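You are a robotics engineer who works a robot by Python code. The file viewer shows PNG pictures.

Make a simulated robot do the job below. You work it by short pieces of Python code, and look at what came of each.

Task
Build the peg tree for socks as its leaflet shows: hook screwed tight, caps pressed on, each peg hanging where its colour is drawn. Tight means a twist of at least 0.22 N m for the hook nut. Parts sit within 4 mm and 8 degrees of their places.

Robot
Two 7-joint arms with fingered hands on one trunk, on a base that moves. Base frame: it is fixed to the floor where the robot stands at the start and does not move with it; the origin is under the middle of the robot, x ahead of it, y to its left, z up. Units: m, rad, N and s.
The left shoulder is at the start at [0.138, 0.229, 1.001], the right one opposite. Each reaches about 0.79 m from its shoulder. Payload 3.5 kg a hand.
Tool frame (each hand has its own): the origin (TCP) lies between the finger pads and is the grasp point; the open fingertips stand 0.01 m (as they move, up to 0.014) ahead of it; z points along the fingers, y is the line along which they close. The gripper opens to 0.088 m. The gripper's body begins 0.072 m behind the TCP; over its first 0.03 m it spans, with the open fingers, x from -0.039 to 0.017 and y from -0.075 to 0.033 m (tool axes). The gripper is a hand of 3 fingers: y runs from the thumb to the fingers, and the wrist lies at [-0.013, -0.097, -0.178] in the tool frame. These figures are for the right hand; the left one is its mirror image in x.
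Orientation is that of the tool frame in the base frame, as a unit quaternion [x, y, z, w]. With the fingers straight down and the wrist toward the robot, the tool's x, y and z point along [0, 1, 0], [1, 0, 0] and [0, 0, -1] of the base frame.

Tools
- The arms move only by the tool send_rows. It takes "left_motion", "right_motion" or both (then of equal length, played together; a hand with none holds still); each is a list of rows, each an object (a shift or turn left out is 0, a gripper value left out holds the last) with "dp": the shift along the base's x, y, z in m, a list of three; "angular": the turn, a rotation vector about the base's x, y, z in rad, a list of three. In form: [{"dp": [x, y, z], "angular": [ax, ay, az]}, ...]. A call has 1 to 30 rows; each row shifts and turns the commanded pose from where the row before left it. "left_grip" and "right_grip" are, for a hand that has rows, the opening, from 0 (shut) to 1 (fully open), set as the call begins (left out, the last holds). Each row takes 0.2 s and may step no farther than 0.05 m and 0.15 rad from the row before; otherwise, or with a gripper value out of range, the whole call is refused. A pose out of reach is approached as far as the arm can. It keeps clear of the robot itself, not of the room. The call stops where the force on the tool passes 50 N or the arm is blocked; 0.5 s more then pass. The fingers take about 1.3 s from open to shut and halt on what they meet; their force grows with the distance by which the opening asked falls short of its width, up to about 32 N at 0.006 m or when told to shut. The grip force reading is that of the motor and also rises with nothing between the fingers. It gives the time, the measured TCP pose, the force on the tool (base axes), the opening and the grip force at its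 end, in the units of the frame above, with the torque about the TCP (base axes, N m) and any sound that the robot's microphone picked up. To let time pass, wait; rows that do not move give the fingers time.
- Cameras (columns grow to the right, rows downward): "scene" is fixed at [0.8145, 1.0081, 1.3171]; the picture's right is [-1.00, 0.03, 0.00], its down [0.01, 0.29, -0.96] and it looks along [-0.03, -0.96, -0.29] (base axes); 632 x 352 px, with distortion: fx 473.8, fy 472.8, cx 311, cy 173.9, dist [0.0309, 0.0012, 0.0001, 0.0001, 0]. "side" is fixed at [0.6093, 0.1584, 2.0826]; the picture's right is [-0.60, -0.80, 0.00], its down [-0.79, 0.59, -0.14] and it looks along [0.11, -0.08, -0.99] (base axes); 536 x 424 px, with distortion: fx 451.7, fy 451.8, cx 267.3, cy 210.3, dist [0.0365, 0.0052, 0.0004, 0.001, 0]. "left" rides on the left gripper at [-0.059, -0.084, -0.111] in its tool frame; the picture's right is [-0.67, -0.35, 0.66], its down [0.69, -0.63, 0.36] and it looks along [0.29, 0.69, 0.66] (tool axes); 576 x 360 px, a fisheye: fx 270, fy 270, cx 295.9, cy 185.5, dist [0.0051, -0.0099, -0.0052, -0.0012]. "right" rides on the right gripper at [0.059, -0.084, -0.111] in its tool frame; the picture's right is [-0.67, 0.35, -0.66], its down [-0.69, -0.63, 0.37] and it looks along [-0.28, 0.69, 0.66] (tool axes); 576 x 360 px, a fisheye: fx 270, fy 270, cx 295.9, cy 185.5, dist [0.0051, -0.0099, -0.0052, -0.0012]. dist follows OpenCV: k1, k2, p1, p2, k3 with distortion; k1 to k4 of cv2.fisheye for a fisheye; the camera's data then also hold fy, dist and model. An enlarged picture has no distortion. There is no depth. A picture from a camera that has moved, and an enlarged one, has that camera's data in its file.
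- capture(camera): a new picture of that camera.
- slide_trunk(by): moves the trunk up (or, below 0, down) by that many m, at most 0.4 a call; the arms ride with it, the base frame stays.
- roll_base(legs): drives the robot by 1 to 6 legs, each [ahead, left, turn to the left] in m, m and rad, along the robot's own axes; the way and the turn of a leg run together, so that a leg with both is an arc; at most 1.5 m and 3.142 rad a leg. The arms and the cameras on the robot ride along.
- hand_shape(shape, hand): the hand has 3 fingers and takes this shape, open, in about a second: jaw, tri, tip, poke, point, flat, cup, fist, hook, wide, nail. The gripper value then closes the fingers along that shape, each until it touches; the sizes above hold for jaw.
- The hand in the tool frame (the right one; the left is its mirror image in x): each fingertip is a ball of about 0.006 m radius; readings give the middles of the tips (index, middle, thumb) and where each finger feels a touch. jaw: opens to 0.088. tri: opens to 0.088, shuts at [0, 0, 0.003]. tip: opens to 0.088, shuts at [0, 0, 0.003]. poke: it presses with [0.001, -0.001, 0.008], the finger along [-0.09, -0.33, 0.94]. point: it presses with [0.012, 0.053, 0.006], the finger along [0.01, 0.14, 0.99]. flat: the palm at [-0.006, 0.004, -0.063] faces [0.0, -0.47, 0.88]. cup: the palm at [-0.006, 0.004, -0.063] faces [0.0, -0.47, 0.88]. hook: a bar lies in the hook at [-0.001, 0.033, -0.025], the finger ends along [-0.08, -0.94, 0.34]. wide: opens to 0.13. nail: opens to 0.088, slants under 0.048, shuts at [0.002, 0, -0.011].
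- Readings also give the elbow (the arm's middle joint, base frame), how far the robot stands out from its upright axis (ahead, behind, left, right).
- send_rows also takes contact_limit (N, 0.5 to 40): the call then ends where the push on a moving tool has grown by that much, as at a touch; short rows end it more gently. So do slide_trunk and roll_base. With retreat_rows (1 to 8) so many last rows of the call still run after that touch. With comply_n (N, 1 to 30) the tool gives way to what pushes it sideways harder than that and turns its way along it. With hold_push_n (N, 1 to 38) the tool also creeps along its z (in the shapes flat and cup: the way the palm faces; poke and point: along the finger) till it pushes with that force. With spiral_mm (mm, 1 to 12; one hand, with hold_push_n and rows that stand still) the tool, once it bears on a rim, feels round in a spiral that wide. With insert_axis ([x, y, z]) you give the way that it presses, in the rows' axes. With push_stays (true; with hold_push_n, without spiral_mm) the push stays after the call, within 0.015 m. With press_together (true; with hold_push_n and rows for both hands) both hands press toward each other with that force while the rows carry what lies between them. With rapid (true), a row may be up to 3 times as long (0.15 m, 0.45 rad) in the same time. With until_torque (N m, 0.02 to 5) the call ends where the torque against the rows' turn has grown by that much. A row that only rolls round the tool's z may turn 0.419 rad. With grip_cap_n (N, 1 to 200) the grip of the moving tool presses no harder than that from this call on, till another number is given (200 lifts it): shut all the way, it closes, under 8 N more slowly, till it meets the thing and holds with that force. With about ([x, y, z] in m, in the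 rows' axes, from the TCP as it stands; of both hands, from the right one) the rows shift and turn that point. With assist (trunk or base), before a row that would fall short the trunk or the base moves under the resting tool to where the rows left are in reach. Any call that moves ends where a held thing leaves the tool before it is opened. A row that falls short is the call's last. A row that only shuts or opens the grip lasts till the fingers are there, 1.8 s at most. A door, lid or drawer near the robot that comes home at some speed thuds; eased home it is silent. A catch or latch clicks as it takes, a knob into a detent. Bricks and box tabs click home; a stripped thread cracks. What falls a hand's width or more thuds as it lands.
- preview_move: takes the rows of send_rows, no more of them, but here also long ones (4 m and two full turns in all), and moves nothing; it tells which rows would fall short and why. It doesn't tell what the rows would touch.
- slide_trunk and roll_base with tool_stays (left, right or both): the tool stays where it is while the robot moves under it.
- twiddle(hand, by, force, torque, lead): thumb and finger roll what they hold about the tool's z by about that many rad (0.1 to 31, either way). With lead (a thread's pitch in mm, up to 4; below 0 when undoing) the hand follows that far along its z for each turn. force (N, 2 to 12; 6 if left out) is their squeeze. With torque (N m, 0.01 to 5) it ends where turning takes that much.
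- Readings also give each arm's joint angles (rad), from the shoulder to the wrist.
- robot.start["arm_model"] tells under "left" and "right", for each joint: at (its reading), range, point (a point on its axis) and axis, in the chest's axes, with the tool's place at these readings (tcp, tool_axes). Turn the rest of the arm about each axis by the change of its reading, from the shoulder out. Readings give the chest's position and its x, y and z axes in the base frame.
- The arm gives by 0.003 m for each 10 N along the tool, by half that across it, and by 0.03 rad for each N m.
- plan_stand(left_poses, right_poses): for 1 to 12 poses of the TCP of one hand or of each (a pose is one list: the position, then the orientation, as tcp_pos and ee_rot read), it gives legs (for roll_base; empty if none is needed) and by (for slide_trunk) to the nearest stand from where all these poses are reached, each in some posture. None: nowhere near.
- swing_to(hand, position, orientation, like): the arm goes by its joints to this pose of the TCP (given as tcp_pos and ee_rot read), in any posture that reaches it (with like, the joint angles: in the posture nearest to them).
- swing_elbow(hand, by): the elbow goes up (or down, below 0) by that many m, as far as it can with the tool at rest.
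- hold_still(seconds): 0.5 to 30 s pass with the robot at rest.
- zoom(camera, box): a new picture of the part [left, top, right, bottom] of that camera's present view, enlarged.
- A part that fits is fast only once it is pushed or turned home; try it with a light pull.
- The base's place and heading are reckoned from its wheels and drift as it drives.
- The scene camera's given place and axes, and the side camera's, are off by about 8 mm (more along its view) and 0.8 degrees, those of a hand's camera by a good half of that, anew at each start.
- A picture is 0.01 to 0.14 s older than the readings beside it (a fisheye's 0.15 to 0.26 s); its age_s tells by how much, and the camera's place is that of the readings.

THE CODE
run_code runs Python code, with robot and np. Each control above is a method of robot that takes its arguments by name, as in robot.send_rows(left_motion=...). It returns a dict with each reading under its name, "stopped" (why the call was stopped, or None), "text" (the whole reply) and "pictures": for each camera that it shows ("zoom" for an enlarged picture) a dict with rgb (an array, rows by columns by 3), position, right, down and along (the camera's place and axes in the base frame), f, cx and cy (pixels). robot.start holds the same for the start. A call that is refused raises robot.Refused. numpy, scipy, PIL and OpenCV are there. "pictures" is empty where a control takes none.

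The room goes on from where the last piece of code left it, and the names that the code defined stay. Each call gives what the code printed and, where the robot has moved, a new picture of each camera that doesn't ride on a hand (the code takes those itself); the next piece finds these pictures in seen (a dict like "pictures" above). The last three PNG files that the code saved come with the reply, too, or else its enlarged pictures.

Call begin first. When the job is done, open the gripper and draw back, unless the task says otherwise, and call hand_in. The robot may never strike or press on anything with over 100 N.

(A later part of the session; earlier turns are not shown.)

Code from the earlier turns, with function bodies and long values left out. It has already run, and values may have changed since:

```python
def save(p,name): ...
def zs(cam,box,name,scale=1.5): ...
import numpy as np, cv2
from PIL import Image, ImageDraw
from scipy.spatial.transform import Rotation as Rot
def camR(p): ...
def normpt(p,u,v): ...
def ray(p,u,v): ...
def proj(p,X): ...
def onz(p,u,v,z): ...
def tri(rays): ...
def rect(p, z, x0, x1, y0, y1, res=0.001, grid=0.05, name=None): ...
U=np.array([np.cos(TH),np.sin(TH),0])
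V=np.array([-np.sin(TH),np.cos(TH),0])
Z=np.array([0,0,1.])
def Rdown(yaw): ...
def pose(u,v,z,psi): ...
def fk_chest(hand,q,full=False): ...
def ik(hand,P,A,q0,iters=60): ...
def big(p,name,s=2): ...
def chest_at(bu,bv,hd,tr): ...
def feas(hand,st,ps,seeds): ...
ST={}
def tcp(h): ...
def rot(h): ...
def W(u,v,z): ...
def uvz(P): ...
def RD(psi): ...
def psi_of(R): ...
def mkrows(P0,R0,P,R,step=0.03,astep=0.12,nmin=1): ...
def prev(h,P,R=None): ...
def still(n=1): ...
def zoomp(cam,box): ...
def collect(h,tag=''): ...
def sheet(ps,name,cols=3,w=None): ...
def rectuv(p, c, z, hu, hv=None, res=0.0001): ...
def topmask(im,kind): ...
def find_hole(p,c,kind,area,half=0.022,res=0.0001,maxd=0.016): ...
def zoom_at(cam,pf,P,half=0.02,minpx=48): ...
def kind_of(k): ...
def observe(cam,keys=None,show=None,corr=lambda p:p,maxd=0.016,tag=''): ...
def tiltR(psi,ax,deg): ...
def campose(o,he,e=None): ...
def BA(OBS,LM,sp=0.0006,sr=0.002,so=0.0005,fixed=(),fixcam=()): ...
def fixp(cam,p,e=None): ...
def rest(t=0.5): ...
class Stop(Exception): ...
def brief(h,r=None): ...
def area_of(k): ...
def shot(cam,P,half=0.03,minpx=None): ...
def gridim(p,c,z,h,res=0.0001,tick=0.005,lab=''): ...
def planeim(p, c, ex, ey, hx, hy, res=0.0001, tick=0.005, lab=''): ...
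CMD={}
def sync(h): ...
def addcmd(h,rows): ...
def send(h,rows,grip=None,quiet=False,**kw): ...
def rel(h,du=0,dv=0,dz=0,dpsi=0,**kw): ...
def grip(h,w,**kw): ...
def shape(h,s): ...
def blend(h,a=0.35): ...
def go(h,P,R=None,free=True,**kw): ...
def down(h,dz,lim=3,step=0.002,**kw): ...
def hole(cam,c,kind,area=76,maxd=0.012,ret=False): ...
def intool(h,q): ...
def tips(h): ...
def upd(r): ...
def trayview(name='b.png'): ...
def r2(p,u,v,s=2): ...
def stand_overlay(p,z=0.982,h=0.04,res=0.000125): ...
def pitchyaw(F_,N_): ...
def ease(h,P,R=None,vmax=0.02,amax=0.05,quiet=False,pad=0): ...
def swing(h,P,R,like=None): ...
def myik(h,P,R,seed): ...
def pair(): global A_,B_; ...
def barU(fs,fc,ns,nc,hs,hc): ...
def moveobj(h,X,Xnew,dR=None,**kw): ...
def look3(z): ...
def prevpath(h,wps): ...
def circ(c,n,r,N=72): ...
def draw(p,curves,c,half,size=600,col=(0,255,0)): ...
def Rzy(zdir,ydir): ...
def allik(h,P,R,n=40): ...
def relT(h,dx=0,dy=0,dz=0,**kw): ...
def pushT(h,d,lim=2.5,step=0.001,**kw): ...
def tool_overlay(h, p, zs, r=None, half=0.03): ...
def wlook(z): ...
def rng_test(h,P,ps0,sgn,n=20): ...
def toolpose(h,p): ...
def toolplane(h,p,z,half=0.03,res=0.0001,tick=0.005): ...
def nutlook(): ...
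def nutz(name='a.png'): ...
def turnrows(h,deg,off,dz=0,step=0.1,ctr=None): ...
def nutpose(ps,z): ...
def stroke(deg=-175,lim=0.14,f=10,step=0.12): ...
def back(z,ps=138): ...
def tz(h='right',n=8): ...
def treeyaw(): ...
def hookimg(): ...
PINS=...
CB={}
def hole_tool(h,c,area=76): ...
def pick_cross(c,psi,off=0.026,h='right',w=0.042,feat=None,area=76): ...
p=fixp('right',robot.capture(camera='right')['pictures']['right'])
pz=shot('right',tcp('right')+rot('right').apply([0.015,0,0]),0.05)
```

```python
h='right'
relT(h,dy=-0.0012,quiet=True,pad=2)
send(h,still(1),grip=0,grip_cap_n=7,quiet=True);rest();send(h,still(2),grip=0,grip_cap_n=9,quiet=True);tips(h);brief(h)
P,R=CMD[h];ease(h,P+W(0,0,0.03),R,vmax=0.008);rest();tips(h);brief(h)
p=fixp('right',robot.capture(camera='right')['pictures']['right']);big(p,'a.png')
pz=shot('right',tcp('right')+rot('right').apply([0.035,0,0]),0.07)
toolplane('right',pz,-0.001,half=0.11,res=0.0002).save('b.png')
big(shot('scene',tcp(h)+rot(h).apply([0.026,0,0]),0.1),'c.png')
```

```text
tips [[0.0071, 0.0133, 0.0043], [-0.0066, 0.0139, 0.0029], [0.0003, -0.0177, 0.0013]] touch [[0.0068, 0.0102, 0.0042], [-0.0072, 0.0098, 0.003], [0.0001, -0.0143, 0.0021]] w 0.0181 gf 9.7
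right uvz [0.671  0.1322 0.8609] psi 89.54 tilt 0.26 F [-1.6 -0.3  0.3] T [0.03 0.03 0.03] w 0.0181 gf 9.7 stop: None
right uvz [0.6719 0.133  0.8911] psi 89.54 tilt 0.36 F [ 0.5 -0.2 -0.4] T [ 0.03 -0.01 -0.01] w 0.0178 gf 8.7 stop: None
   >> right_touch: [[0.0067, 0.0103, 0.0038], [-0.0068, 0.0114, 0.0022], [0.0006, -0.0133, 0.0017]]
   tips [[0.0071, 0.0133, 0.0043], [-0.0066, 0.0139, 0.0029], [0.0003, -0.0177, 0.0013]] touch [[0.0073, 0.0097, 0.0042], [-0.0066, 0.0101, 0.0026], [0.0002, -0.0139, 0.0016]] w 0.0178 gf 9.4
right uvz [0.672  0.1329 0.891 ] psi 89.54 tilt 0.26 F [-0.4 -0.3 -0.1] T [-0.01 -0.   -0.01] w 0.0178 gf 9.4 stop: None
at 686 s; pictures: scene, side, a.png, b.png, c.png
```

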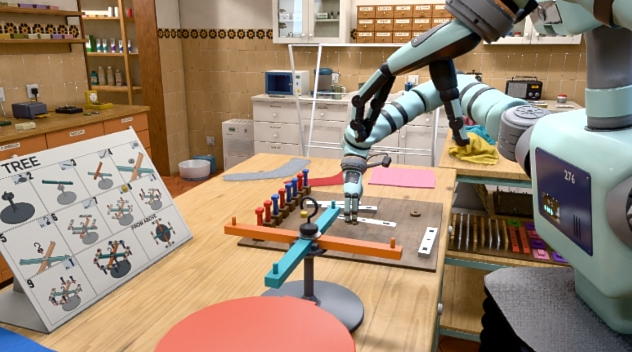

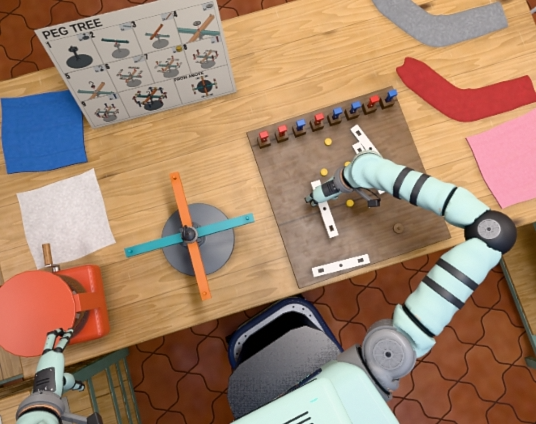

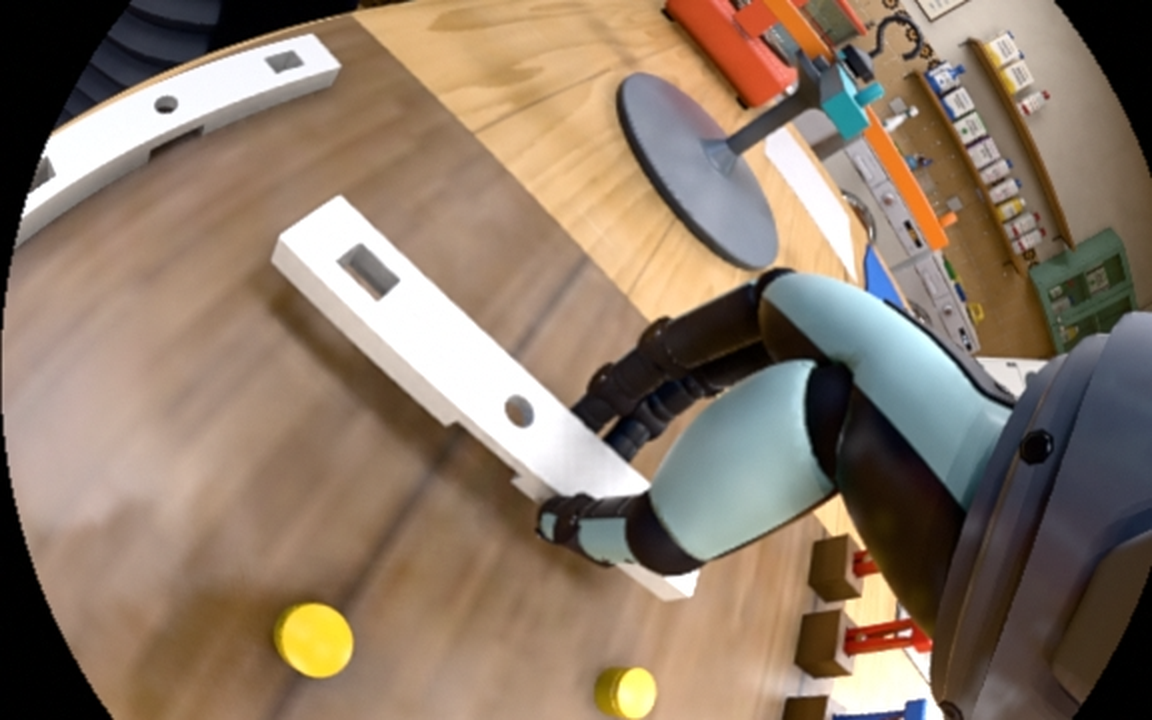

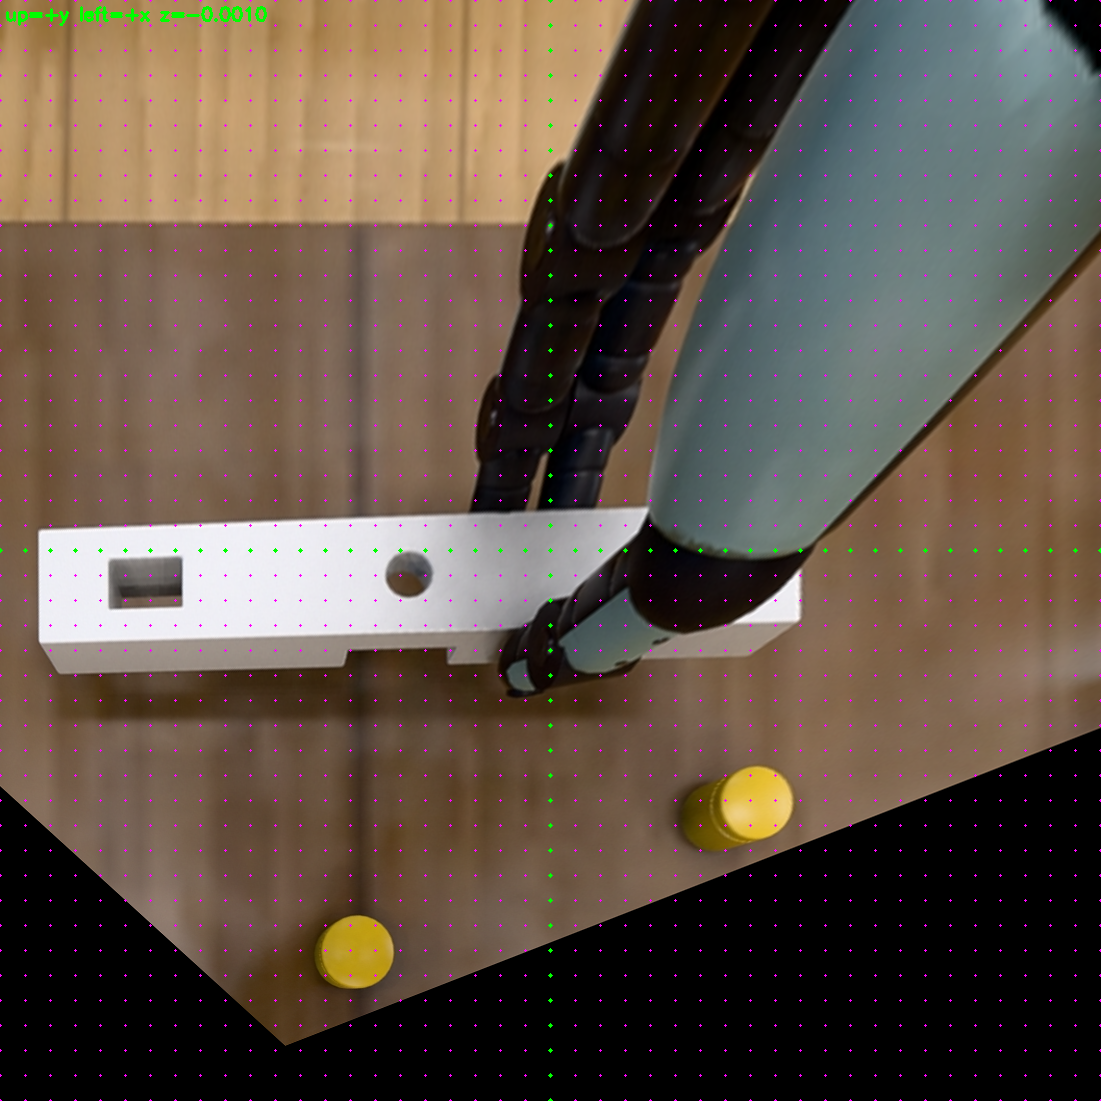

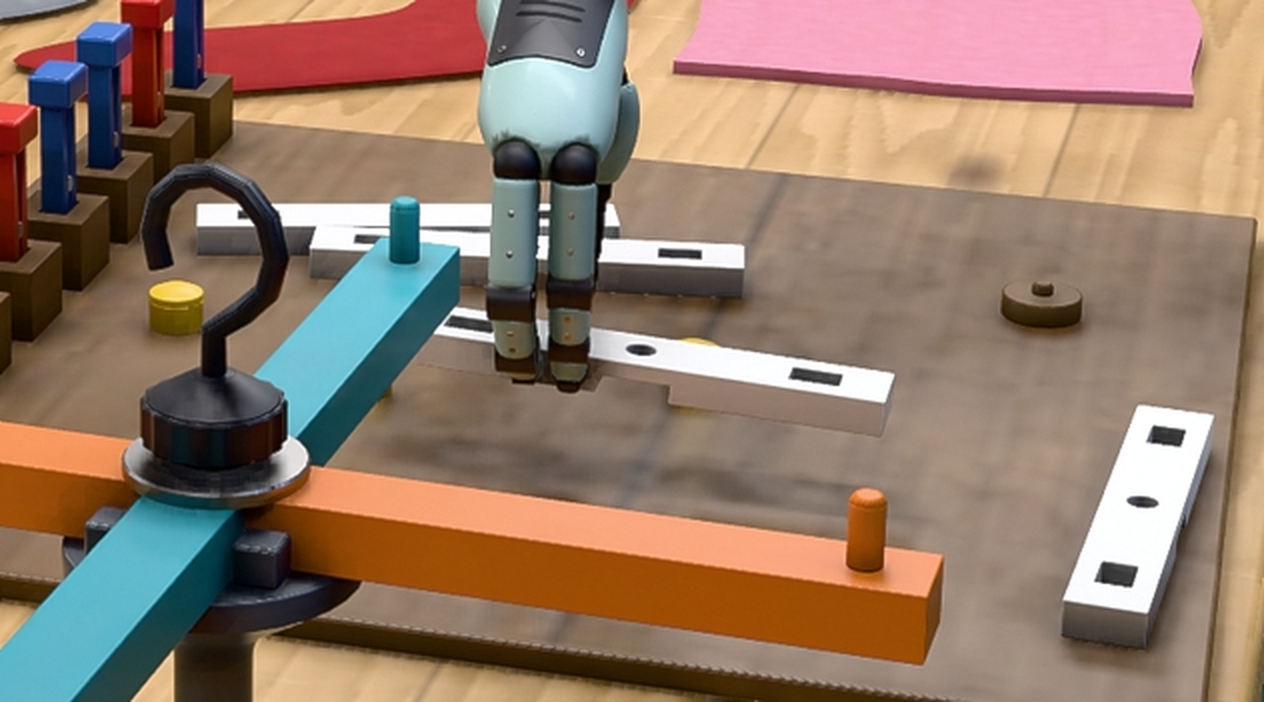

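```python
from scipy.optimize import least_squares
from scipy.ndimage import map_coordinates, gaussian_filter1d
def W3(Q): Q=np.asarray(Q,float);return Q[...,:1]*U+Q[...,1:2]*V+Q[...,2:]*Z
def cb_model(L=0.156,B=0.0245,sl=0.016,sw=0.011,so=0.055,hd=0.010,ds=0.002,hole_=True,slots=True):
    pts=[];ns=[]
    def rect(cx,hx,hy,sg,ds):
        for x in np.arange(-hx+0.0015,hx-0.001,ds):
            for s in(1,-1): pts.append([cx+x,s*hy,0]);ns.append([0,s*sg,0])
        for y in np.arange(-hy+0.0015,hy-0.001,ds/2):
            for s in(1,-1): pts.append([cx+s*hx,y,0]);ns.append([s*sg,0,0])
    rect(0,L/2,B/2,1,ds)
    if slots:
        for c in(so,-so): rect(c,sl/2,sw/2,-1,ds)
    if hole_:
        for a in np.linspace(0,2*np.pi,28,endpoint=False):
            pts.append([hd/2*np.cos(a),hd/2*np.sin(a),0]);ns.append([-np.cos(a),-np.sin(a),0])
    return np.array(pts),np.array(ns)
def f_white(rgb):
    rgb=np.asarray(rgb,float);return rgb.min(axis=2)
def edge_obs(p,F,Pw,Nw,rng,minin,ming):
    t=np.linspace(-rng-0.0008,rng+0.0008,int((2*rng+0.0016)/0.0001)+1)
    Q=Pw[:,None,:]+t[None,:,None]*Nw[:,None,:]
    uv=proj(p,Q.reshape(-1,3)).reshape(len(Pw),len(t),2)
    H,Wd=F.shape;ok=((uv[...,0]>1)&(uv[...,0]<Wd-2)&(uv[...,1]>1)&(uv[...,1]<H-2)).all(1)
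    I=map_coordinates(F,[uv[...,1],uv[...,0]],order=1,mode='nearest')
    G=-gaussian_filter1d(I,2.5,axis=1,order=1);G[:,:7]=0;G[:,-7:]=0
    # prefer the first strong fall from the bright top
    Gw=G*np.clip(np.roll(I,7,axis=1)/max(minin,1),0,1.3)**4
    k=Gw.argmax(1);ii=np.arange(len(Pw))
    # refine on plain gradient
    for _ in range(4):
        k=np.clip(k,8,len(t)-9);k=k+np.array([G[ii,k-1],G[ii,k],G[ii,k+1]]).argmax(0)-1
    k=np.clip(k,7,len(t)-8)
    ok&=(I[ii,k-7]>minin)&(I[ii,k-7]-I[ii,k+7]>ming)&(k>7)&(k<len(t)-8)
    return uv[ii,k],ok
def fit_pose(ps,model,X,R,feat=f_white,rngs=(0.005,0.003,0.0015,0.001),minin=140,ming=18,prior=(0.01,0.01,0.01,0.15,0.15,0.15),verbose=True,wts=None):
    pts,ns=model;X=np.array(X,float);X0=X.copy();R0=R;Fs=[feat(p['rgb']) for p in ps]
    for rng in rngs:
        obs=[]
        for j,(p,F) in enumerate(zip(ps,Fs)):
            Pw=X+R.apply(pts);Nw=R.apply(ns);Tw=R.apply(np.cross([0,0,1],ns))
            uvo,ok=edge_obs(p,F,Pw,Nw,rng,minin,ming)
            a=proj(p,Pw);tg=proj(p,Pw+1e-3*Tw)-a;tg/=np.linalg.norm(tg,axis=1)[:,None];nn=np.c_[-tg[:,1],tg[:,0]]
            sc=np.linalg.norm(Pw-p['position'],axis=1)/p['f']*1000
            obs.append((p,pts[ok],uvo[ok],nn[ok],sc[ok]*(1 if wts is None else wts[j])))
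        def res(x):
            Xn=X0+x[:3];Rn=R0*Rot.from_rotvec(x[3:]);o=[]
            for p,pp,uvo,nn,sc in obs:
                if len(pp): o.append(((proj(p,Xn+Rn.apply(pp))-uvo)*nn).sum(1)*sc)
            o.append(0.2*x/np.array(prior));return np.concatenate(o)
        s=least_squares(res,np.r_[X-X0,(R0.inv()*R).as_rotvec()],loss='soft_l1' if rng>0.002 else 'cauchy',f_scale=0.25,x_scale=[.001]*3+[.01]*3)
        X=X0+s.x[:3];R=R0*Rot.from_rotvec(s.x[3:])
    if verbose: print('n',[len(o[1]) for o in obs],'med res mm %.3f'%np.median(np.abs(s.fun)),end=' | ')
    return X,R
def Ruv(yaw): # object x along yaw from +u, z up
    a=np.radians(yaw);x=np.cos(a)*U+np.sin(a)*V;return Rot.from_matrix(np.c_[x,np.cross(Z,x),Z])
def desc(X,R):
    x=uvz(R.apply([1,0,0]));y=uvz(R.apply([0,1,0]))
    return 'c %s yaw %.2f pitch(+x up) %.2f roll(+y up) %.2f'%(np.round(uvz(X),4),np.degrees(np.arctan2(x[1],x[0])),np.degrees(np.arcsin(x[2])),np.degrees(np.arcsin(y[2])))
def ovl(p,model,X,R,s=1):
    im=np.ascontiguousarray(np.asarray(p['rgb']).astype(np.uint8));
    if s!=1: im=cv2.resize(im,None,fx=s,fy=s,interpolation=cv2.INTER_CUBIC)
    for a in proj(p,X+R.apply(model[0])):
        if np.isfinite(a).all(): cv2.circle(im,(int(round((a[0]+.5)*s-.5)),int(round((a[1]+.5)*s-.5))),1,(0,200,0),-1)
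    return Image.fromarray(im)
CBM=cb_model()
P_,R_=tcp(h),rot(h);Xg=P_+R_.apply([0.027,-0.002,0.001])
pr=shot('right',Xg+R_.apply([0.02,0,0]),0.065);psc=shot('scene',Xg,0.09);psd=shot('side',Xg,0.09)
print(pr.keys())
for ps in([pr],[psc,psd],[pr,psc,psd]):
    X,R=fit_pose(ps,CBM,Xg,Ruv(180)*Rot.from_rotvec([0,0.04,0]));print(desc(X,R))
sheet([ovl(p,CBM,X,R) for p in(pr,psc,psd)],'a.png',cols=2)
```

```text
dict_keys(['position', 'right', 'down', 'along', 'f', 'cx', 'cy', 'age_s', 'rgb'])
n [209] med res mm 0.006 | c [0.6453 0.1321 0.8893] yaw 179.72 pitch(+x up) -2.64 roll(+y up) 1.25
n [215, 230] med res mm 0.186 | c [0.6448 0.13   0.8901] yaw 179.65 pitch(+x up) -2.38 roll(+y up) 0.26
n [186, 213, 231] med res mm 0.211 | c [0.6447 0.1307 0.8905] yaw 179.78 pitch(+x up) -2.40 roll(+y up) 0.48
at 686 s; pictures: a.png
```

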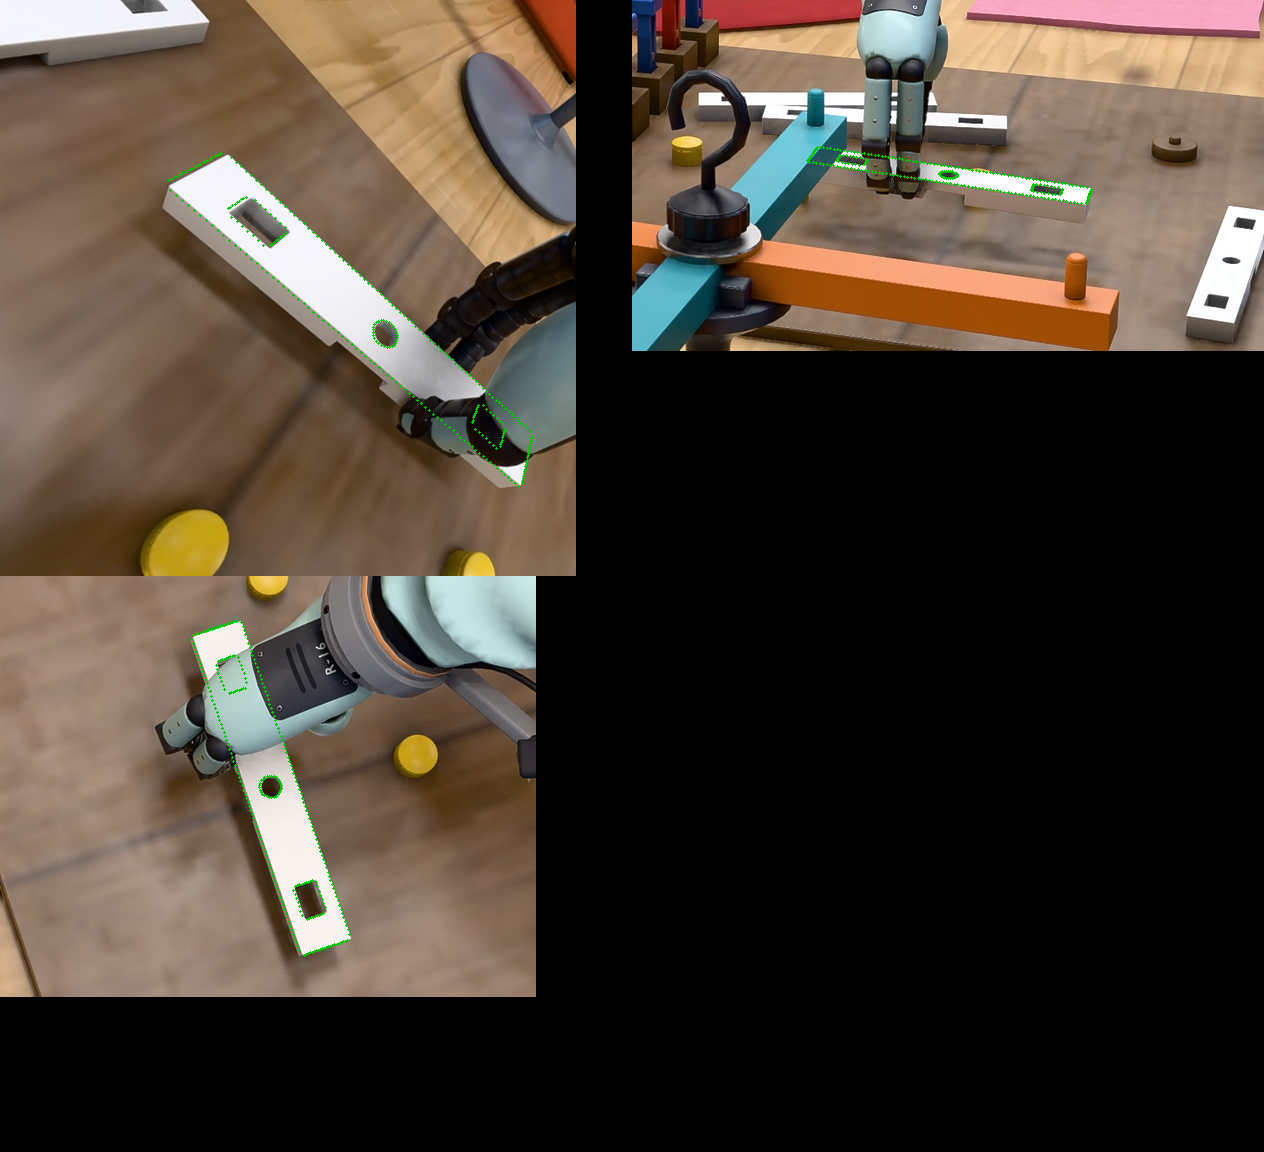

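```python
print(PINS)
def objgoal(h,X,R,Xn,Rn):
    P,Rt=CMD[h];dR=Rn*R.inv();return np.array(Xn)+dR.apply(P-X),dR*Rt
X,R=fit_pose([psc,psd],CBM,X,R);print(desc(X,R))
pin=PINS['TL']
Pg,Rg=objgoal(h,X,R,W(pin[0],pin[1],1.035),Ruv(177.2))
print(uvz(Pg),psi_of(Rg))
P0,R0=CMD[h]
wps=[(P0+W(0,0,0.21),R0),(Pg+W(0,0,0.065),Rg),(Pg,Rg),(Pg-W(0,0,0.042),Rg)]
print(prevpath(h,wps))
```

```text
{'TL': array([0.686 , 0.6223, 1.004 ]), 'TR': array([0.6719, 0.3336, 1.004 ]), 'ON': array([0.535 , 0.4848, 1.004 ]), 'OF': array([0.8236, 0.4708, 1.004 ])}
n [215, 230] med res mm 0.186 | c [0.6448 0.13   0.8901] yaw 179.65 pitch(+x up) -2.38 roll(+y up) 0.26
[0.7129 0.6227 1.0343] 87.10440387983434
every row is in reach
at 686 s; pictures: scene, side
```

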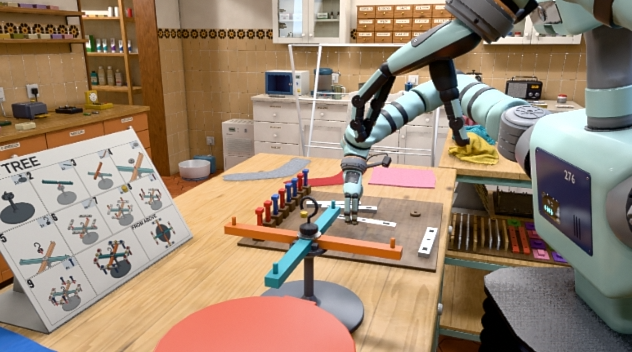

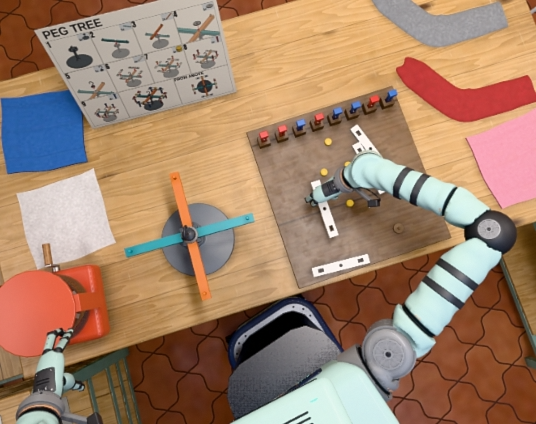

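```python
ims=[];PREF={}
for k,pn in PINS.items():
    a=shot('side',W(*pn),0.03);b=shot('scene',W(*pn),0.03);PREF[k]=(a,b)
    ims.append(gridim(a,pn[:2],1.003,0.015,res=0.0001,lab=k))
for k,pn in PINS.items():
    b=PREF[k][1];d=uvz(b['position'])-pn;d[2]=0;d/=np.linalg.norm(d)
    ims.append(planeim(b,[pn[0],pn[1],0.998],[-d[1],d[0],0],[0,0,1],0.015,0.015,lab=k))
sheet(ims,'a.png',cols=4)
P0,R0=CMD[h]
TO=(R0.inv().apply(X-P0),R0.inv()*R)
ease(h,P0+W(0,0,0.21),R0,vmax=0.03,quiet=True);ease(h,Pg+W(0,0,0.065),Rg,vmax=0.035,quiet=True);ease(h,Pg,Rg,vmax=0.015,quiet=True);rest();brief(h)
def cbnow(h,TO,cams=('scene','side'),show='b.png',half=0.09):
    P,Rt=CMD[h];Xg=P+Rt.apply(TO[0]);Rg=Rt*TO[1]
    ps=[shot(c,Xg,half if c in('scene','side') else 0.06) for c in cams]
    X,R=fit_pose(ps,CBM,Xg,Rg);print(desc(X,R))
    if show: sheet([ovl(p,CBM,X,R) for p in ps],show,cols=2)
    return X,R,ps
X,R,ps=cbnow(h,TO)
big(fixp('right',robot.capture(camera='right')['pictures']['right']),'c.png')
```

```text
right uvz [0.7141 0.6212 1.033 ] psi 86.98 tilt 2.47 F [-0.3 -0.6  0.1] T [ 0.02  0.01 -0.01] w 0.017 gf 9.4 stop: None
n [221, 184] med res mm 0.112 | c [0.6859 0.6195 1.0317] yaw 175.78 pitch(+x up) -1.15 roll(+y up) 0.39
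at 697 s; pictures: scene, side, a.png, b.png, c.png
```

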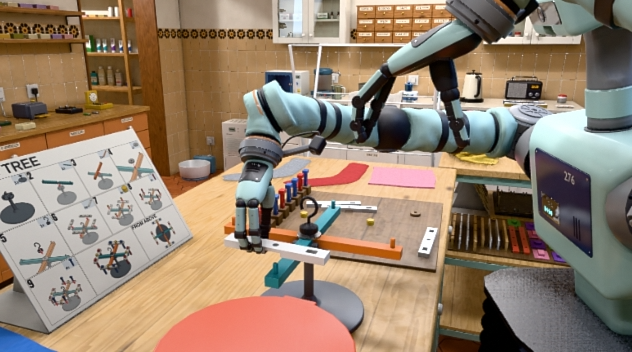

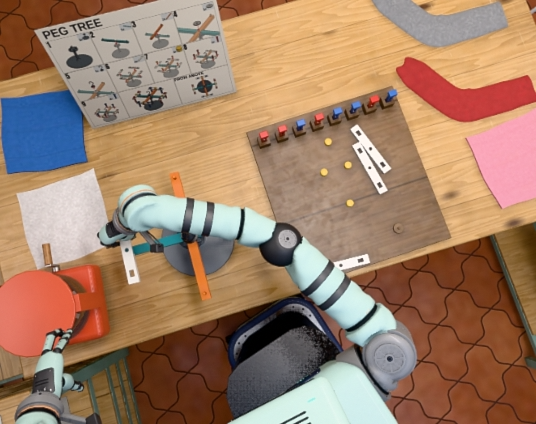

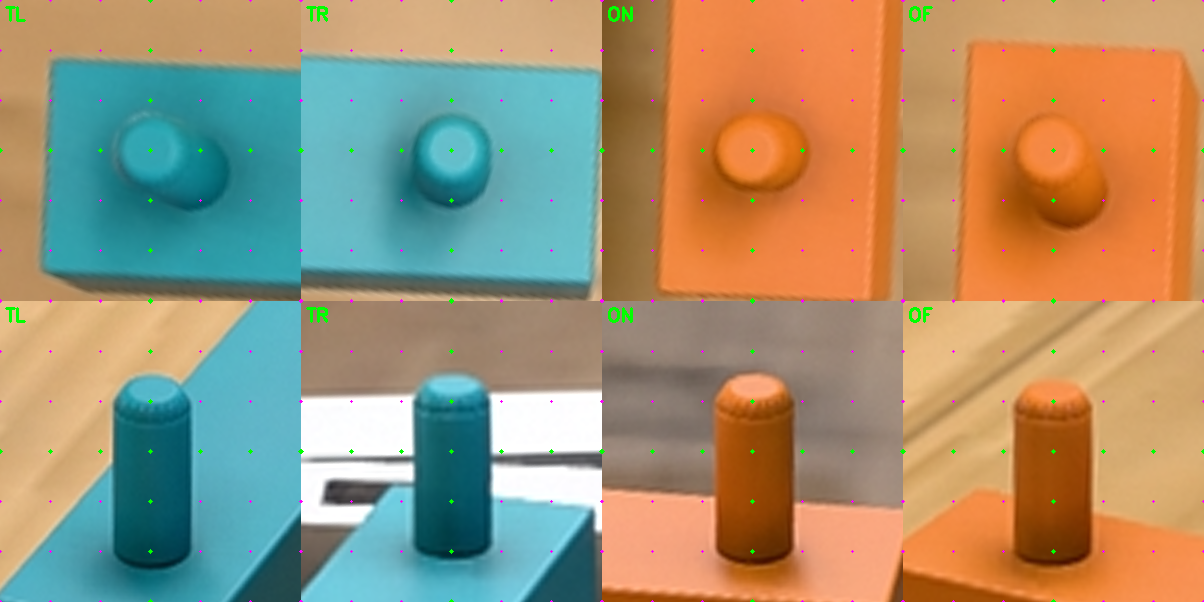

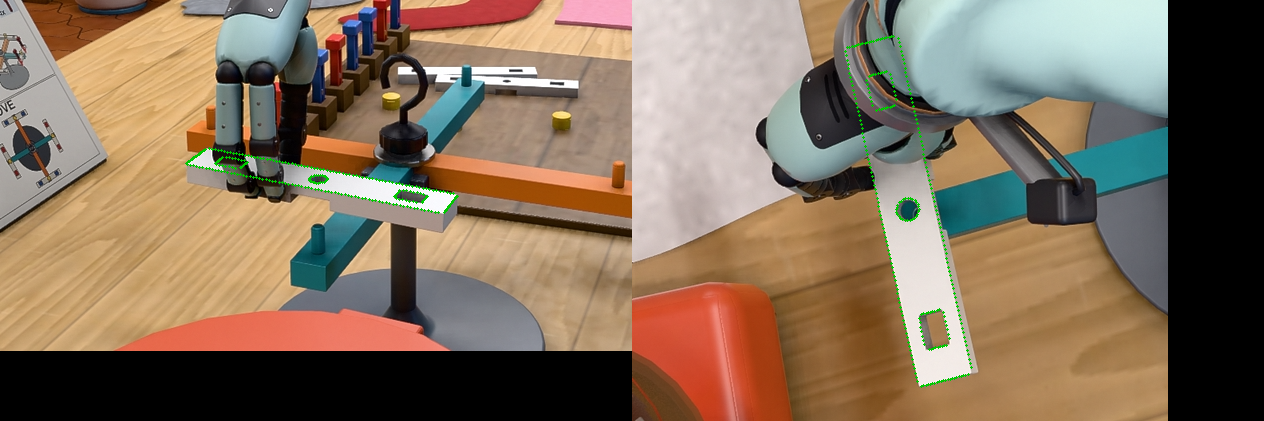

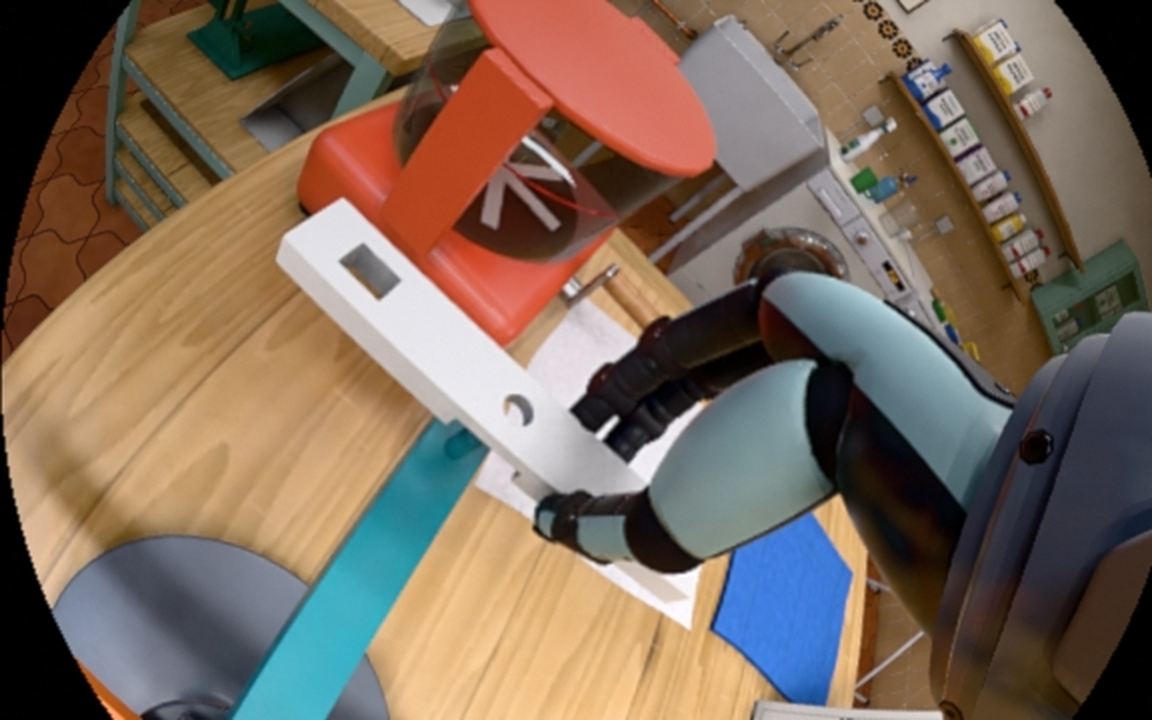

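```python
def servo_cb(h,X,R,pin,z,yaw,n=4,tol=0.0004,cams=('scene','side')):
    for i in range(n):
        Xn=W(pin[0],pin[1],z);Rn=Ruv(yaw)
        e=uvz(Xn-X);ang=np.degrees((Rn*R.inv()).magnitude())
        if np.hypot(e[0],e[1])<tol and abs(e[2])<0.001 and ang<0.8: break
        P,Rt=CMD[h];to=(Rt.inv().apply(X-P),Rt.inv()*R)
        Pg,Rg=objgoal(h,X,R,Xn,Rn);ease(h,Pg,Rg,vmax=0.008,quiet=True,pad=1);rest()
        X,R,ps=cbnow(h,to,cams)
    return X,R
X,R=servo_cb(h,X,R,pin,1.020,177.2,n=2)
X,R=servo_cb(h,X,R,pin,1.0125,177.2,n=3)
big(shot('scene',W(*pin),0.05),'a.png');big(shot('right',W(*pin),0.03),'c.png',1)
```

```text
n [225, 179] med res mm 0.136 | c [0.6854 0.6218 1.0214] yaw 178.38 pitch(+x up) -0.12 roll(+y up) 0.62
n [223, 180] med res mm 0.134 | c [0.6864 0.6224 1.0195] yaw 177.38 pitch(+x up) 0.04 roll(+y up) 0.44
n [222, 180] med res mm 0.132 | c [0.6863 0.622  1.0127] yaw 177.43 pitch(+x up) 0.16 roll(+y up) 0.03
n [220, 178] med res mm 0.110 | c [0.6851 0.6228 1.0115] yaw 177.01 pitch(+x up) -2.09 roll(+y up) -0.91
n [221, 179] med res mm 0.118 | c [0.6861 0.6223 1.0123] yaw 177.61 pitch(+x up) -0.32 roll(+y up) -0.19
at 706 s; pictures: scene, side, b.png, a.png, c.png
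```

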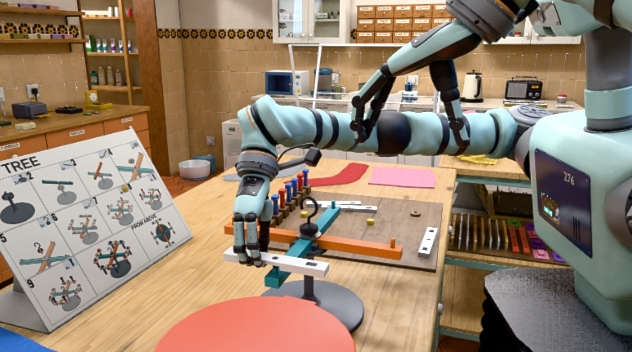

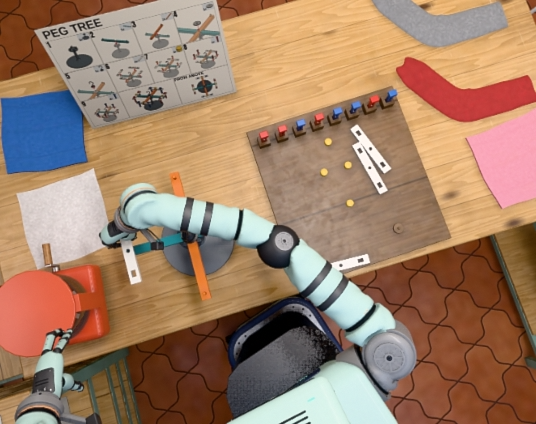

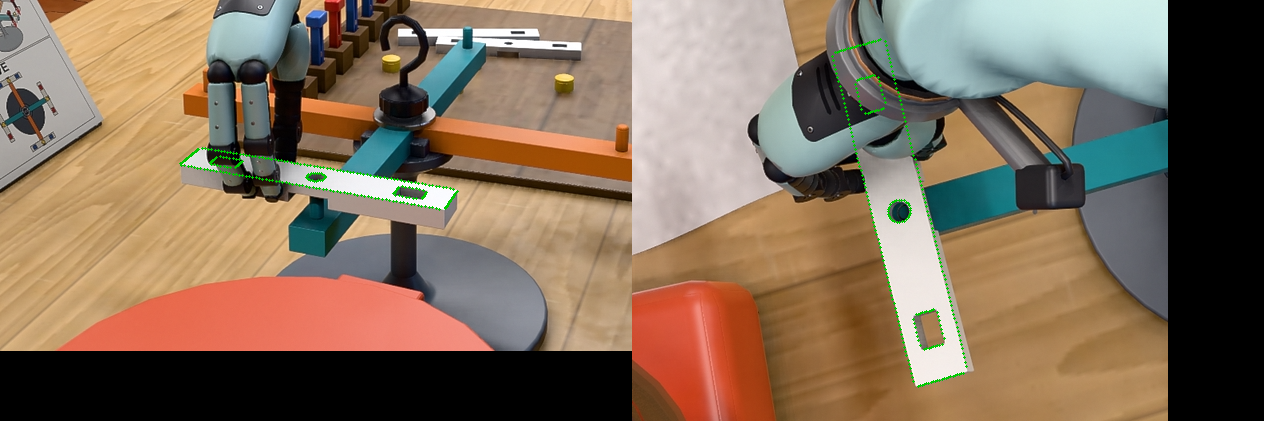

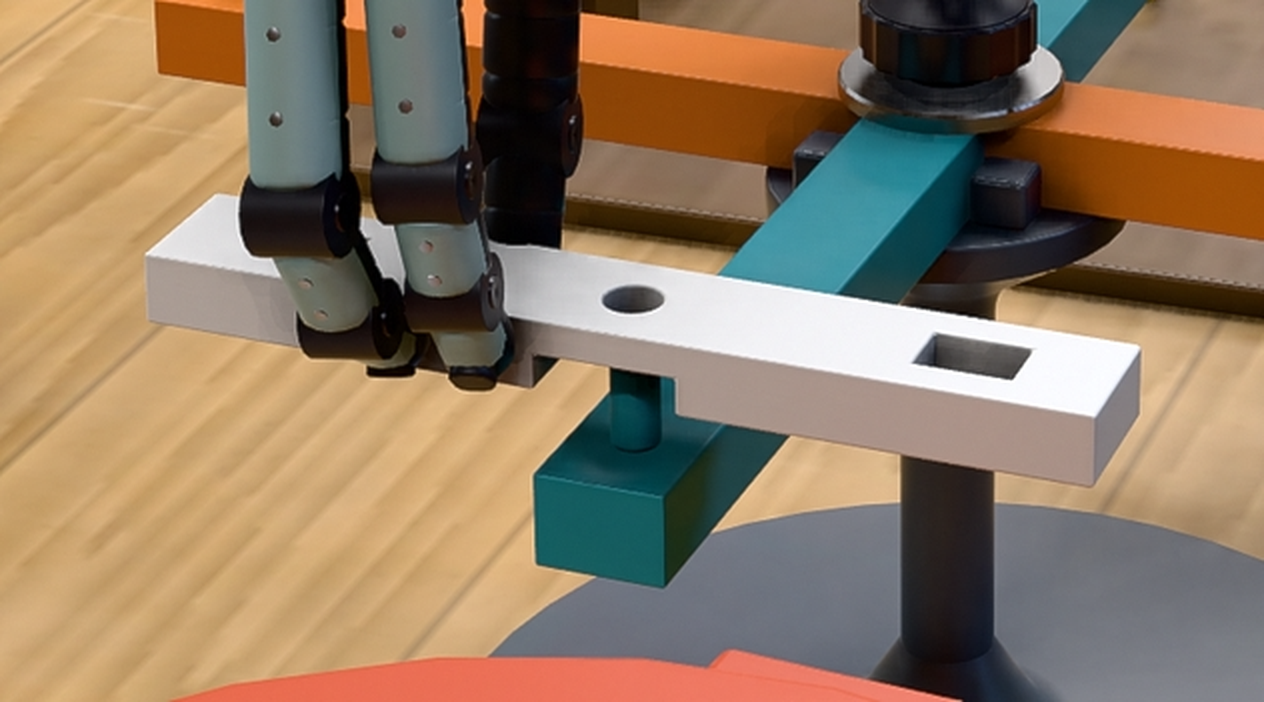

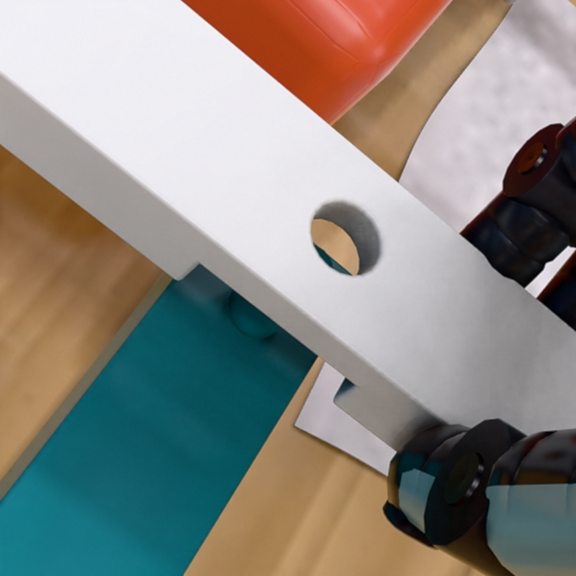

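```python
def curto(h,X,R):
    P,Rt=CMD[h];return (Rt.inv().apply(X-P),Rt.inv()*R)
to=curto(h,X,R)
r=down(h,0.011,2.0,0.001);rest()
X,R,ps=cbnow(h,to)
big(shot('scene',W(*pin),0.05),'a.png')
```

```text
right uvz [0.7137 0.6257 1.0027] psi 87.52 tilt 5.15 F [ 0.4 -0.7 -0.1] T [-0.    0.01 -0.01] w 0.0179 gf 9.1 stop: None
   >> right_touch: [[0.0066, 0.0102, 0.0038], [-0.0074, 0.0101, 0.0036], [0.0008, -0.0139, 0.0022]]
n [224, 179] med res mm 0.144 | c [0.6863 0.6225 1.003 ] yaw 177.43 pitch(+x up) 1.54 roll(+y up) 0.32
at 709 s; pictures: scene, side, b.png, a.png
```

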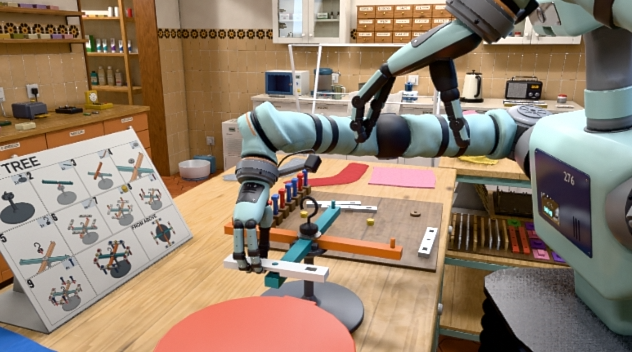

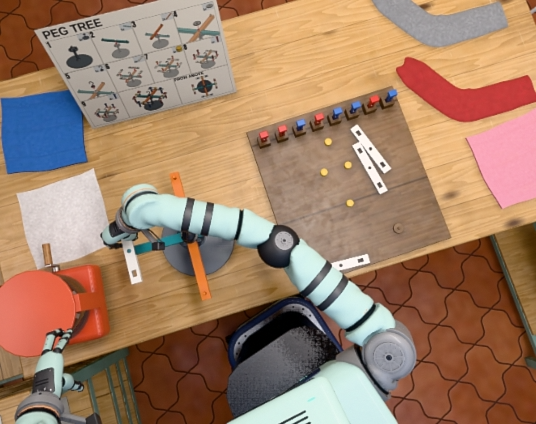

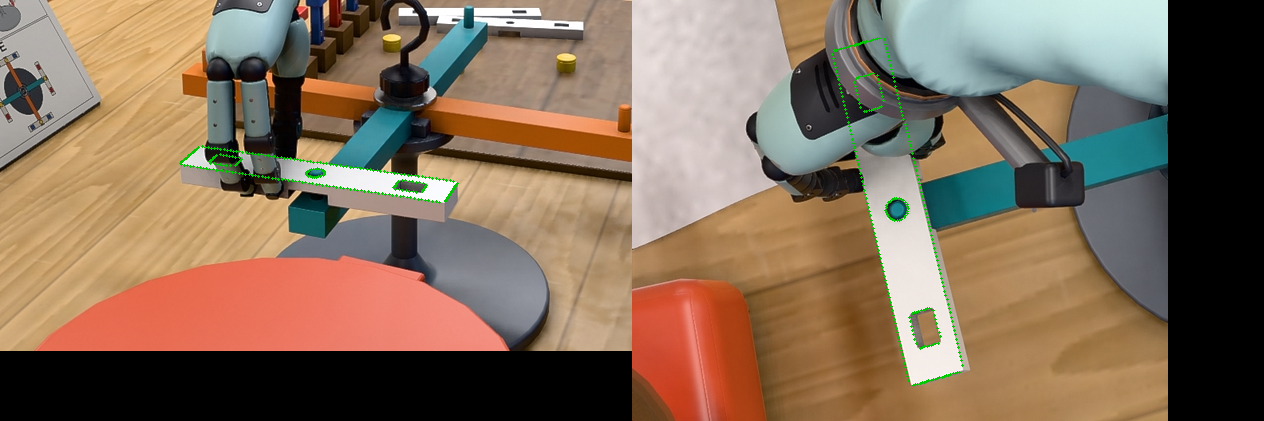

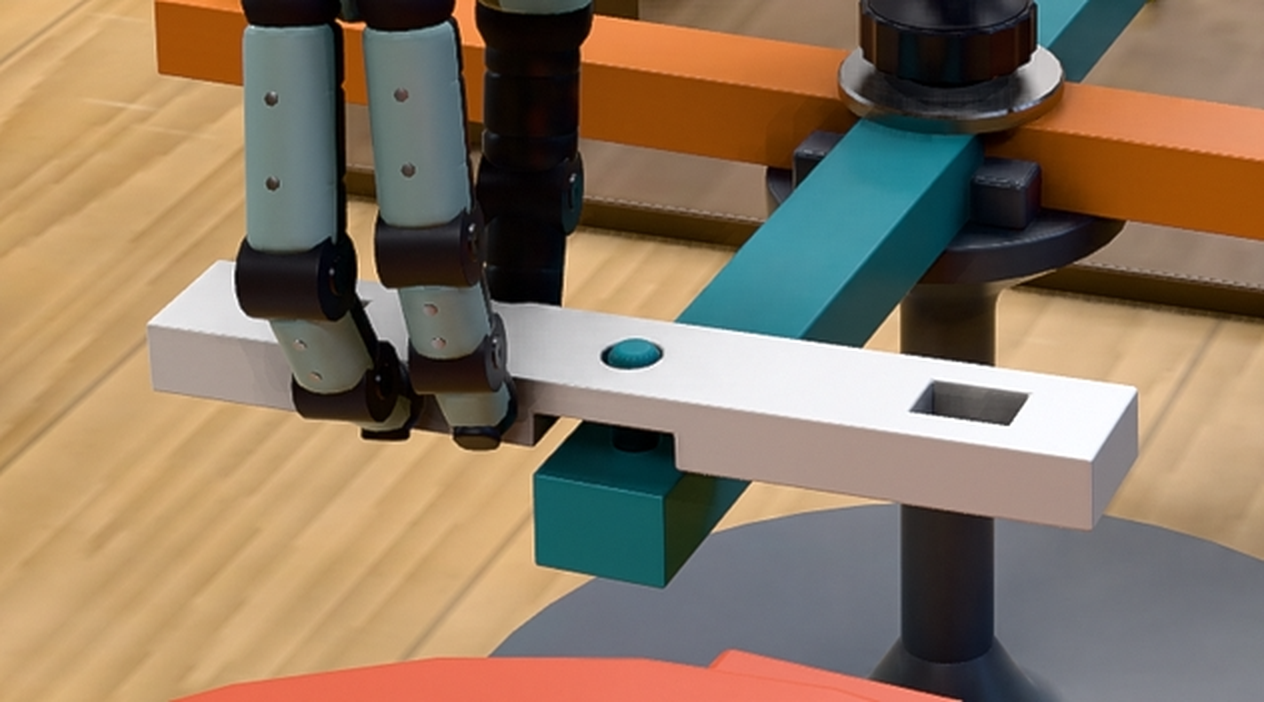

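```python
to=curto(h,X,R)
Pg,Rg=objgoal(h,X,R,W(pin[0],pin[1],0.9935),R*Rot.from_rotvec([0,np.radians(1.0),0]))
go(h,Pg,Rg,step=0.001,contact_limit=2.0);rest()
X,R,ps=cbnow(h,to)
big(shot('scene',W(*pin),0.05),'a.png')
```

```text
right uvz [0.7139 0.625  0.9944] psi 87.40 tilt 4.86 F [ 0.8 -0.3  1.6] T [ 0.    0.02 -0.02] w 0.018 gf 9.0 stop: None
   >> right_touch: [[0.0084, 0.0098, 0.0034], [-0.0079, 0.0102, 0.0045], [0.001, -0.0138, 0.0013]]
n [211, 175] med res mm 0.117 | c [0.686  0.6218 0.9943] yaw 177.00 pitch(+x up) 2.14 roll(+y up) -0.13
at 711 s; pictures: scene, side, b.png, a.png
```

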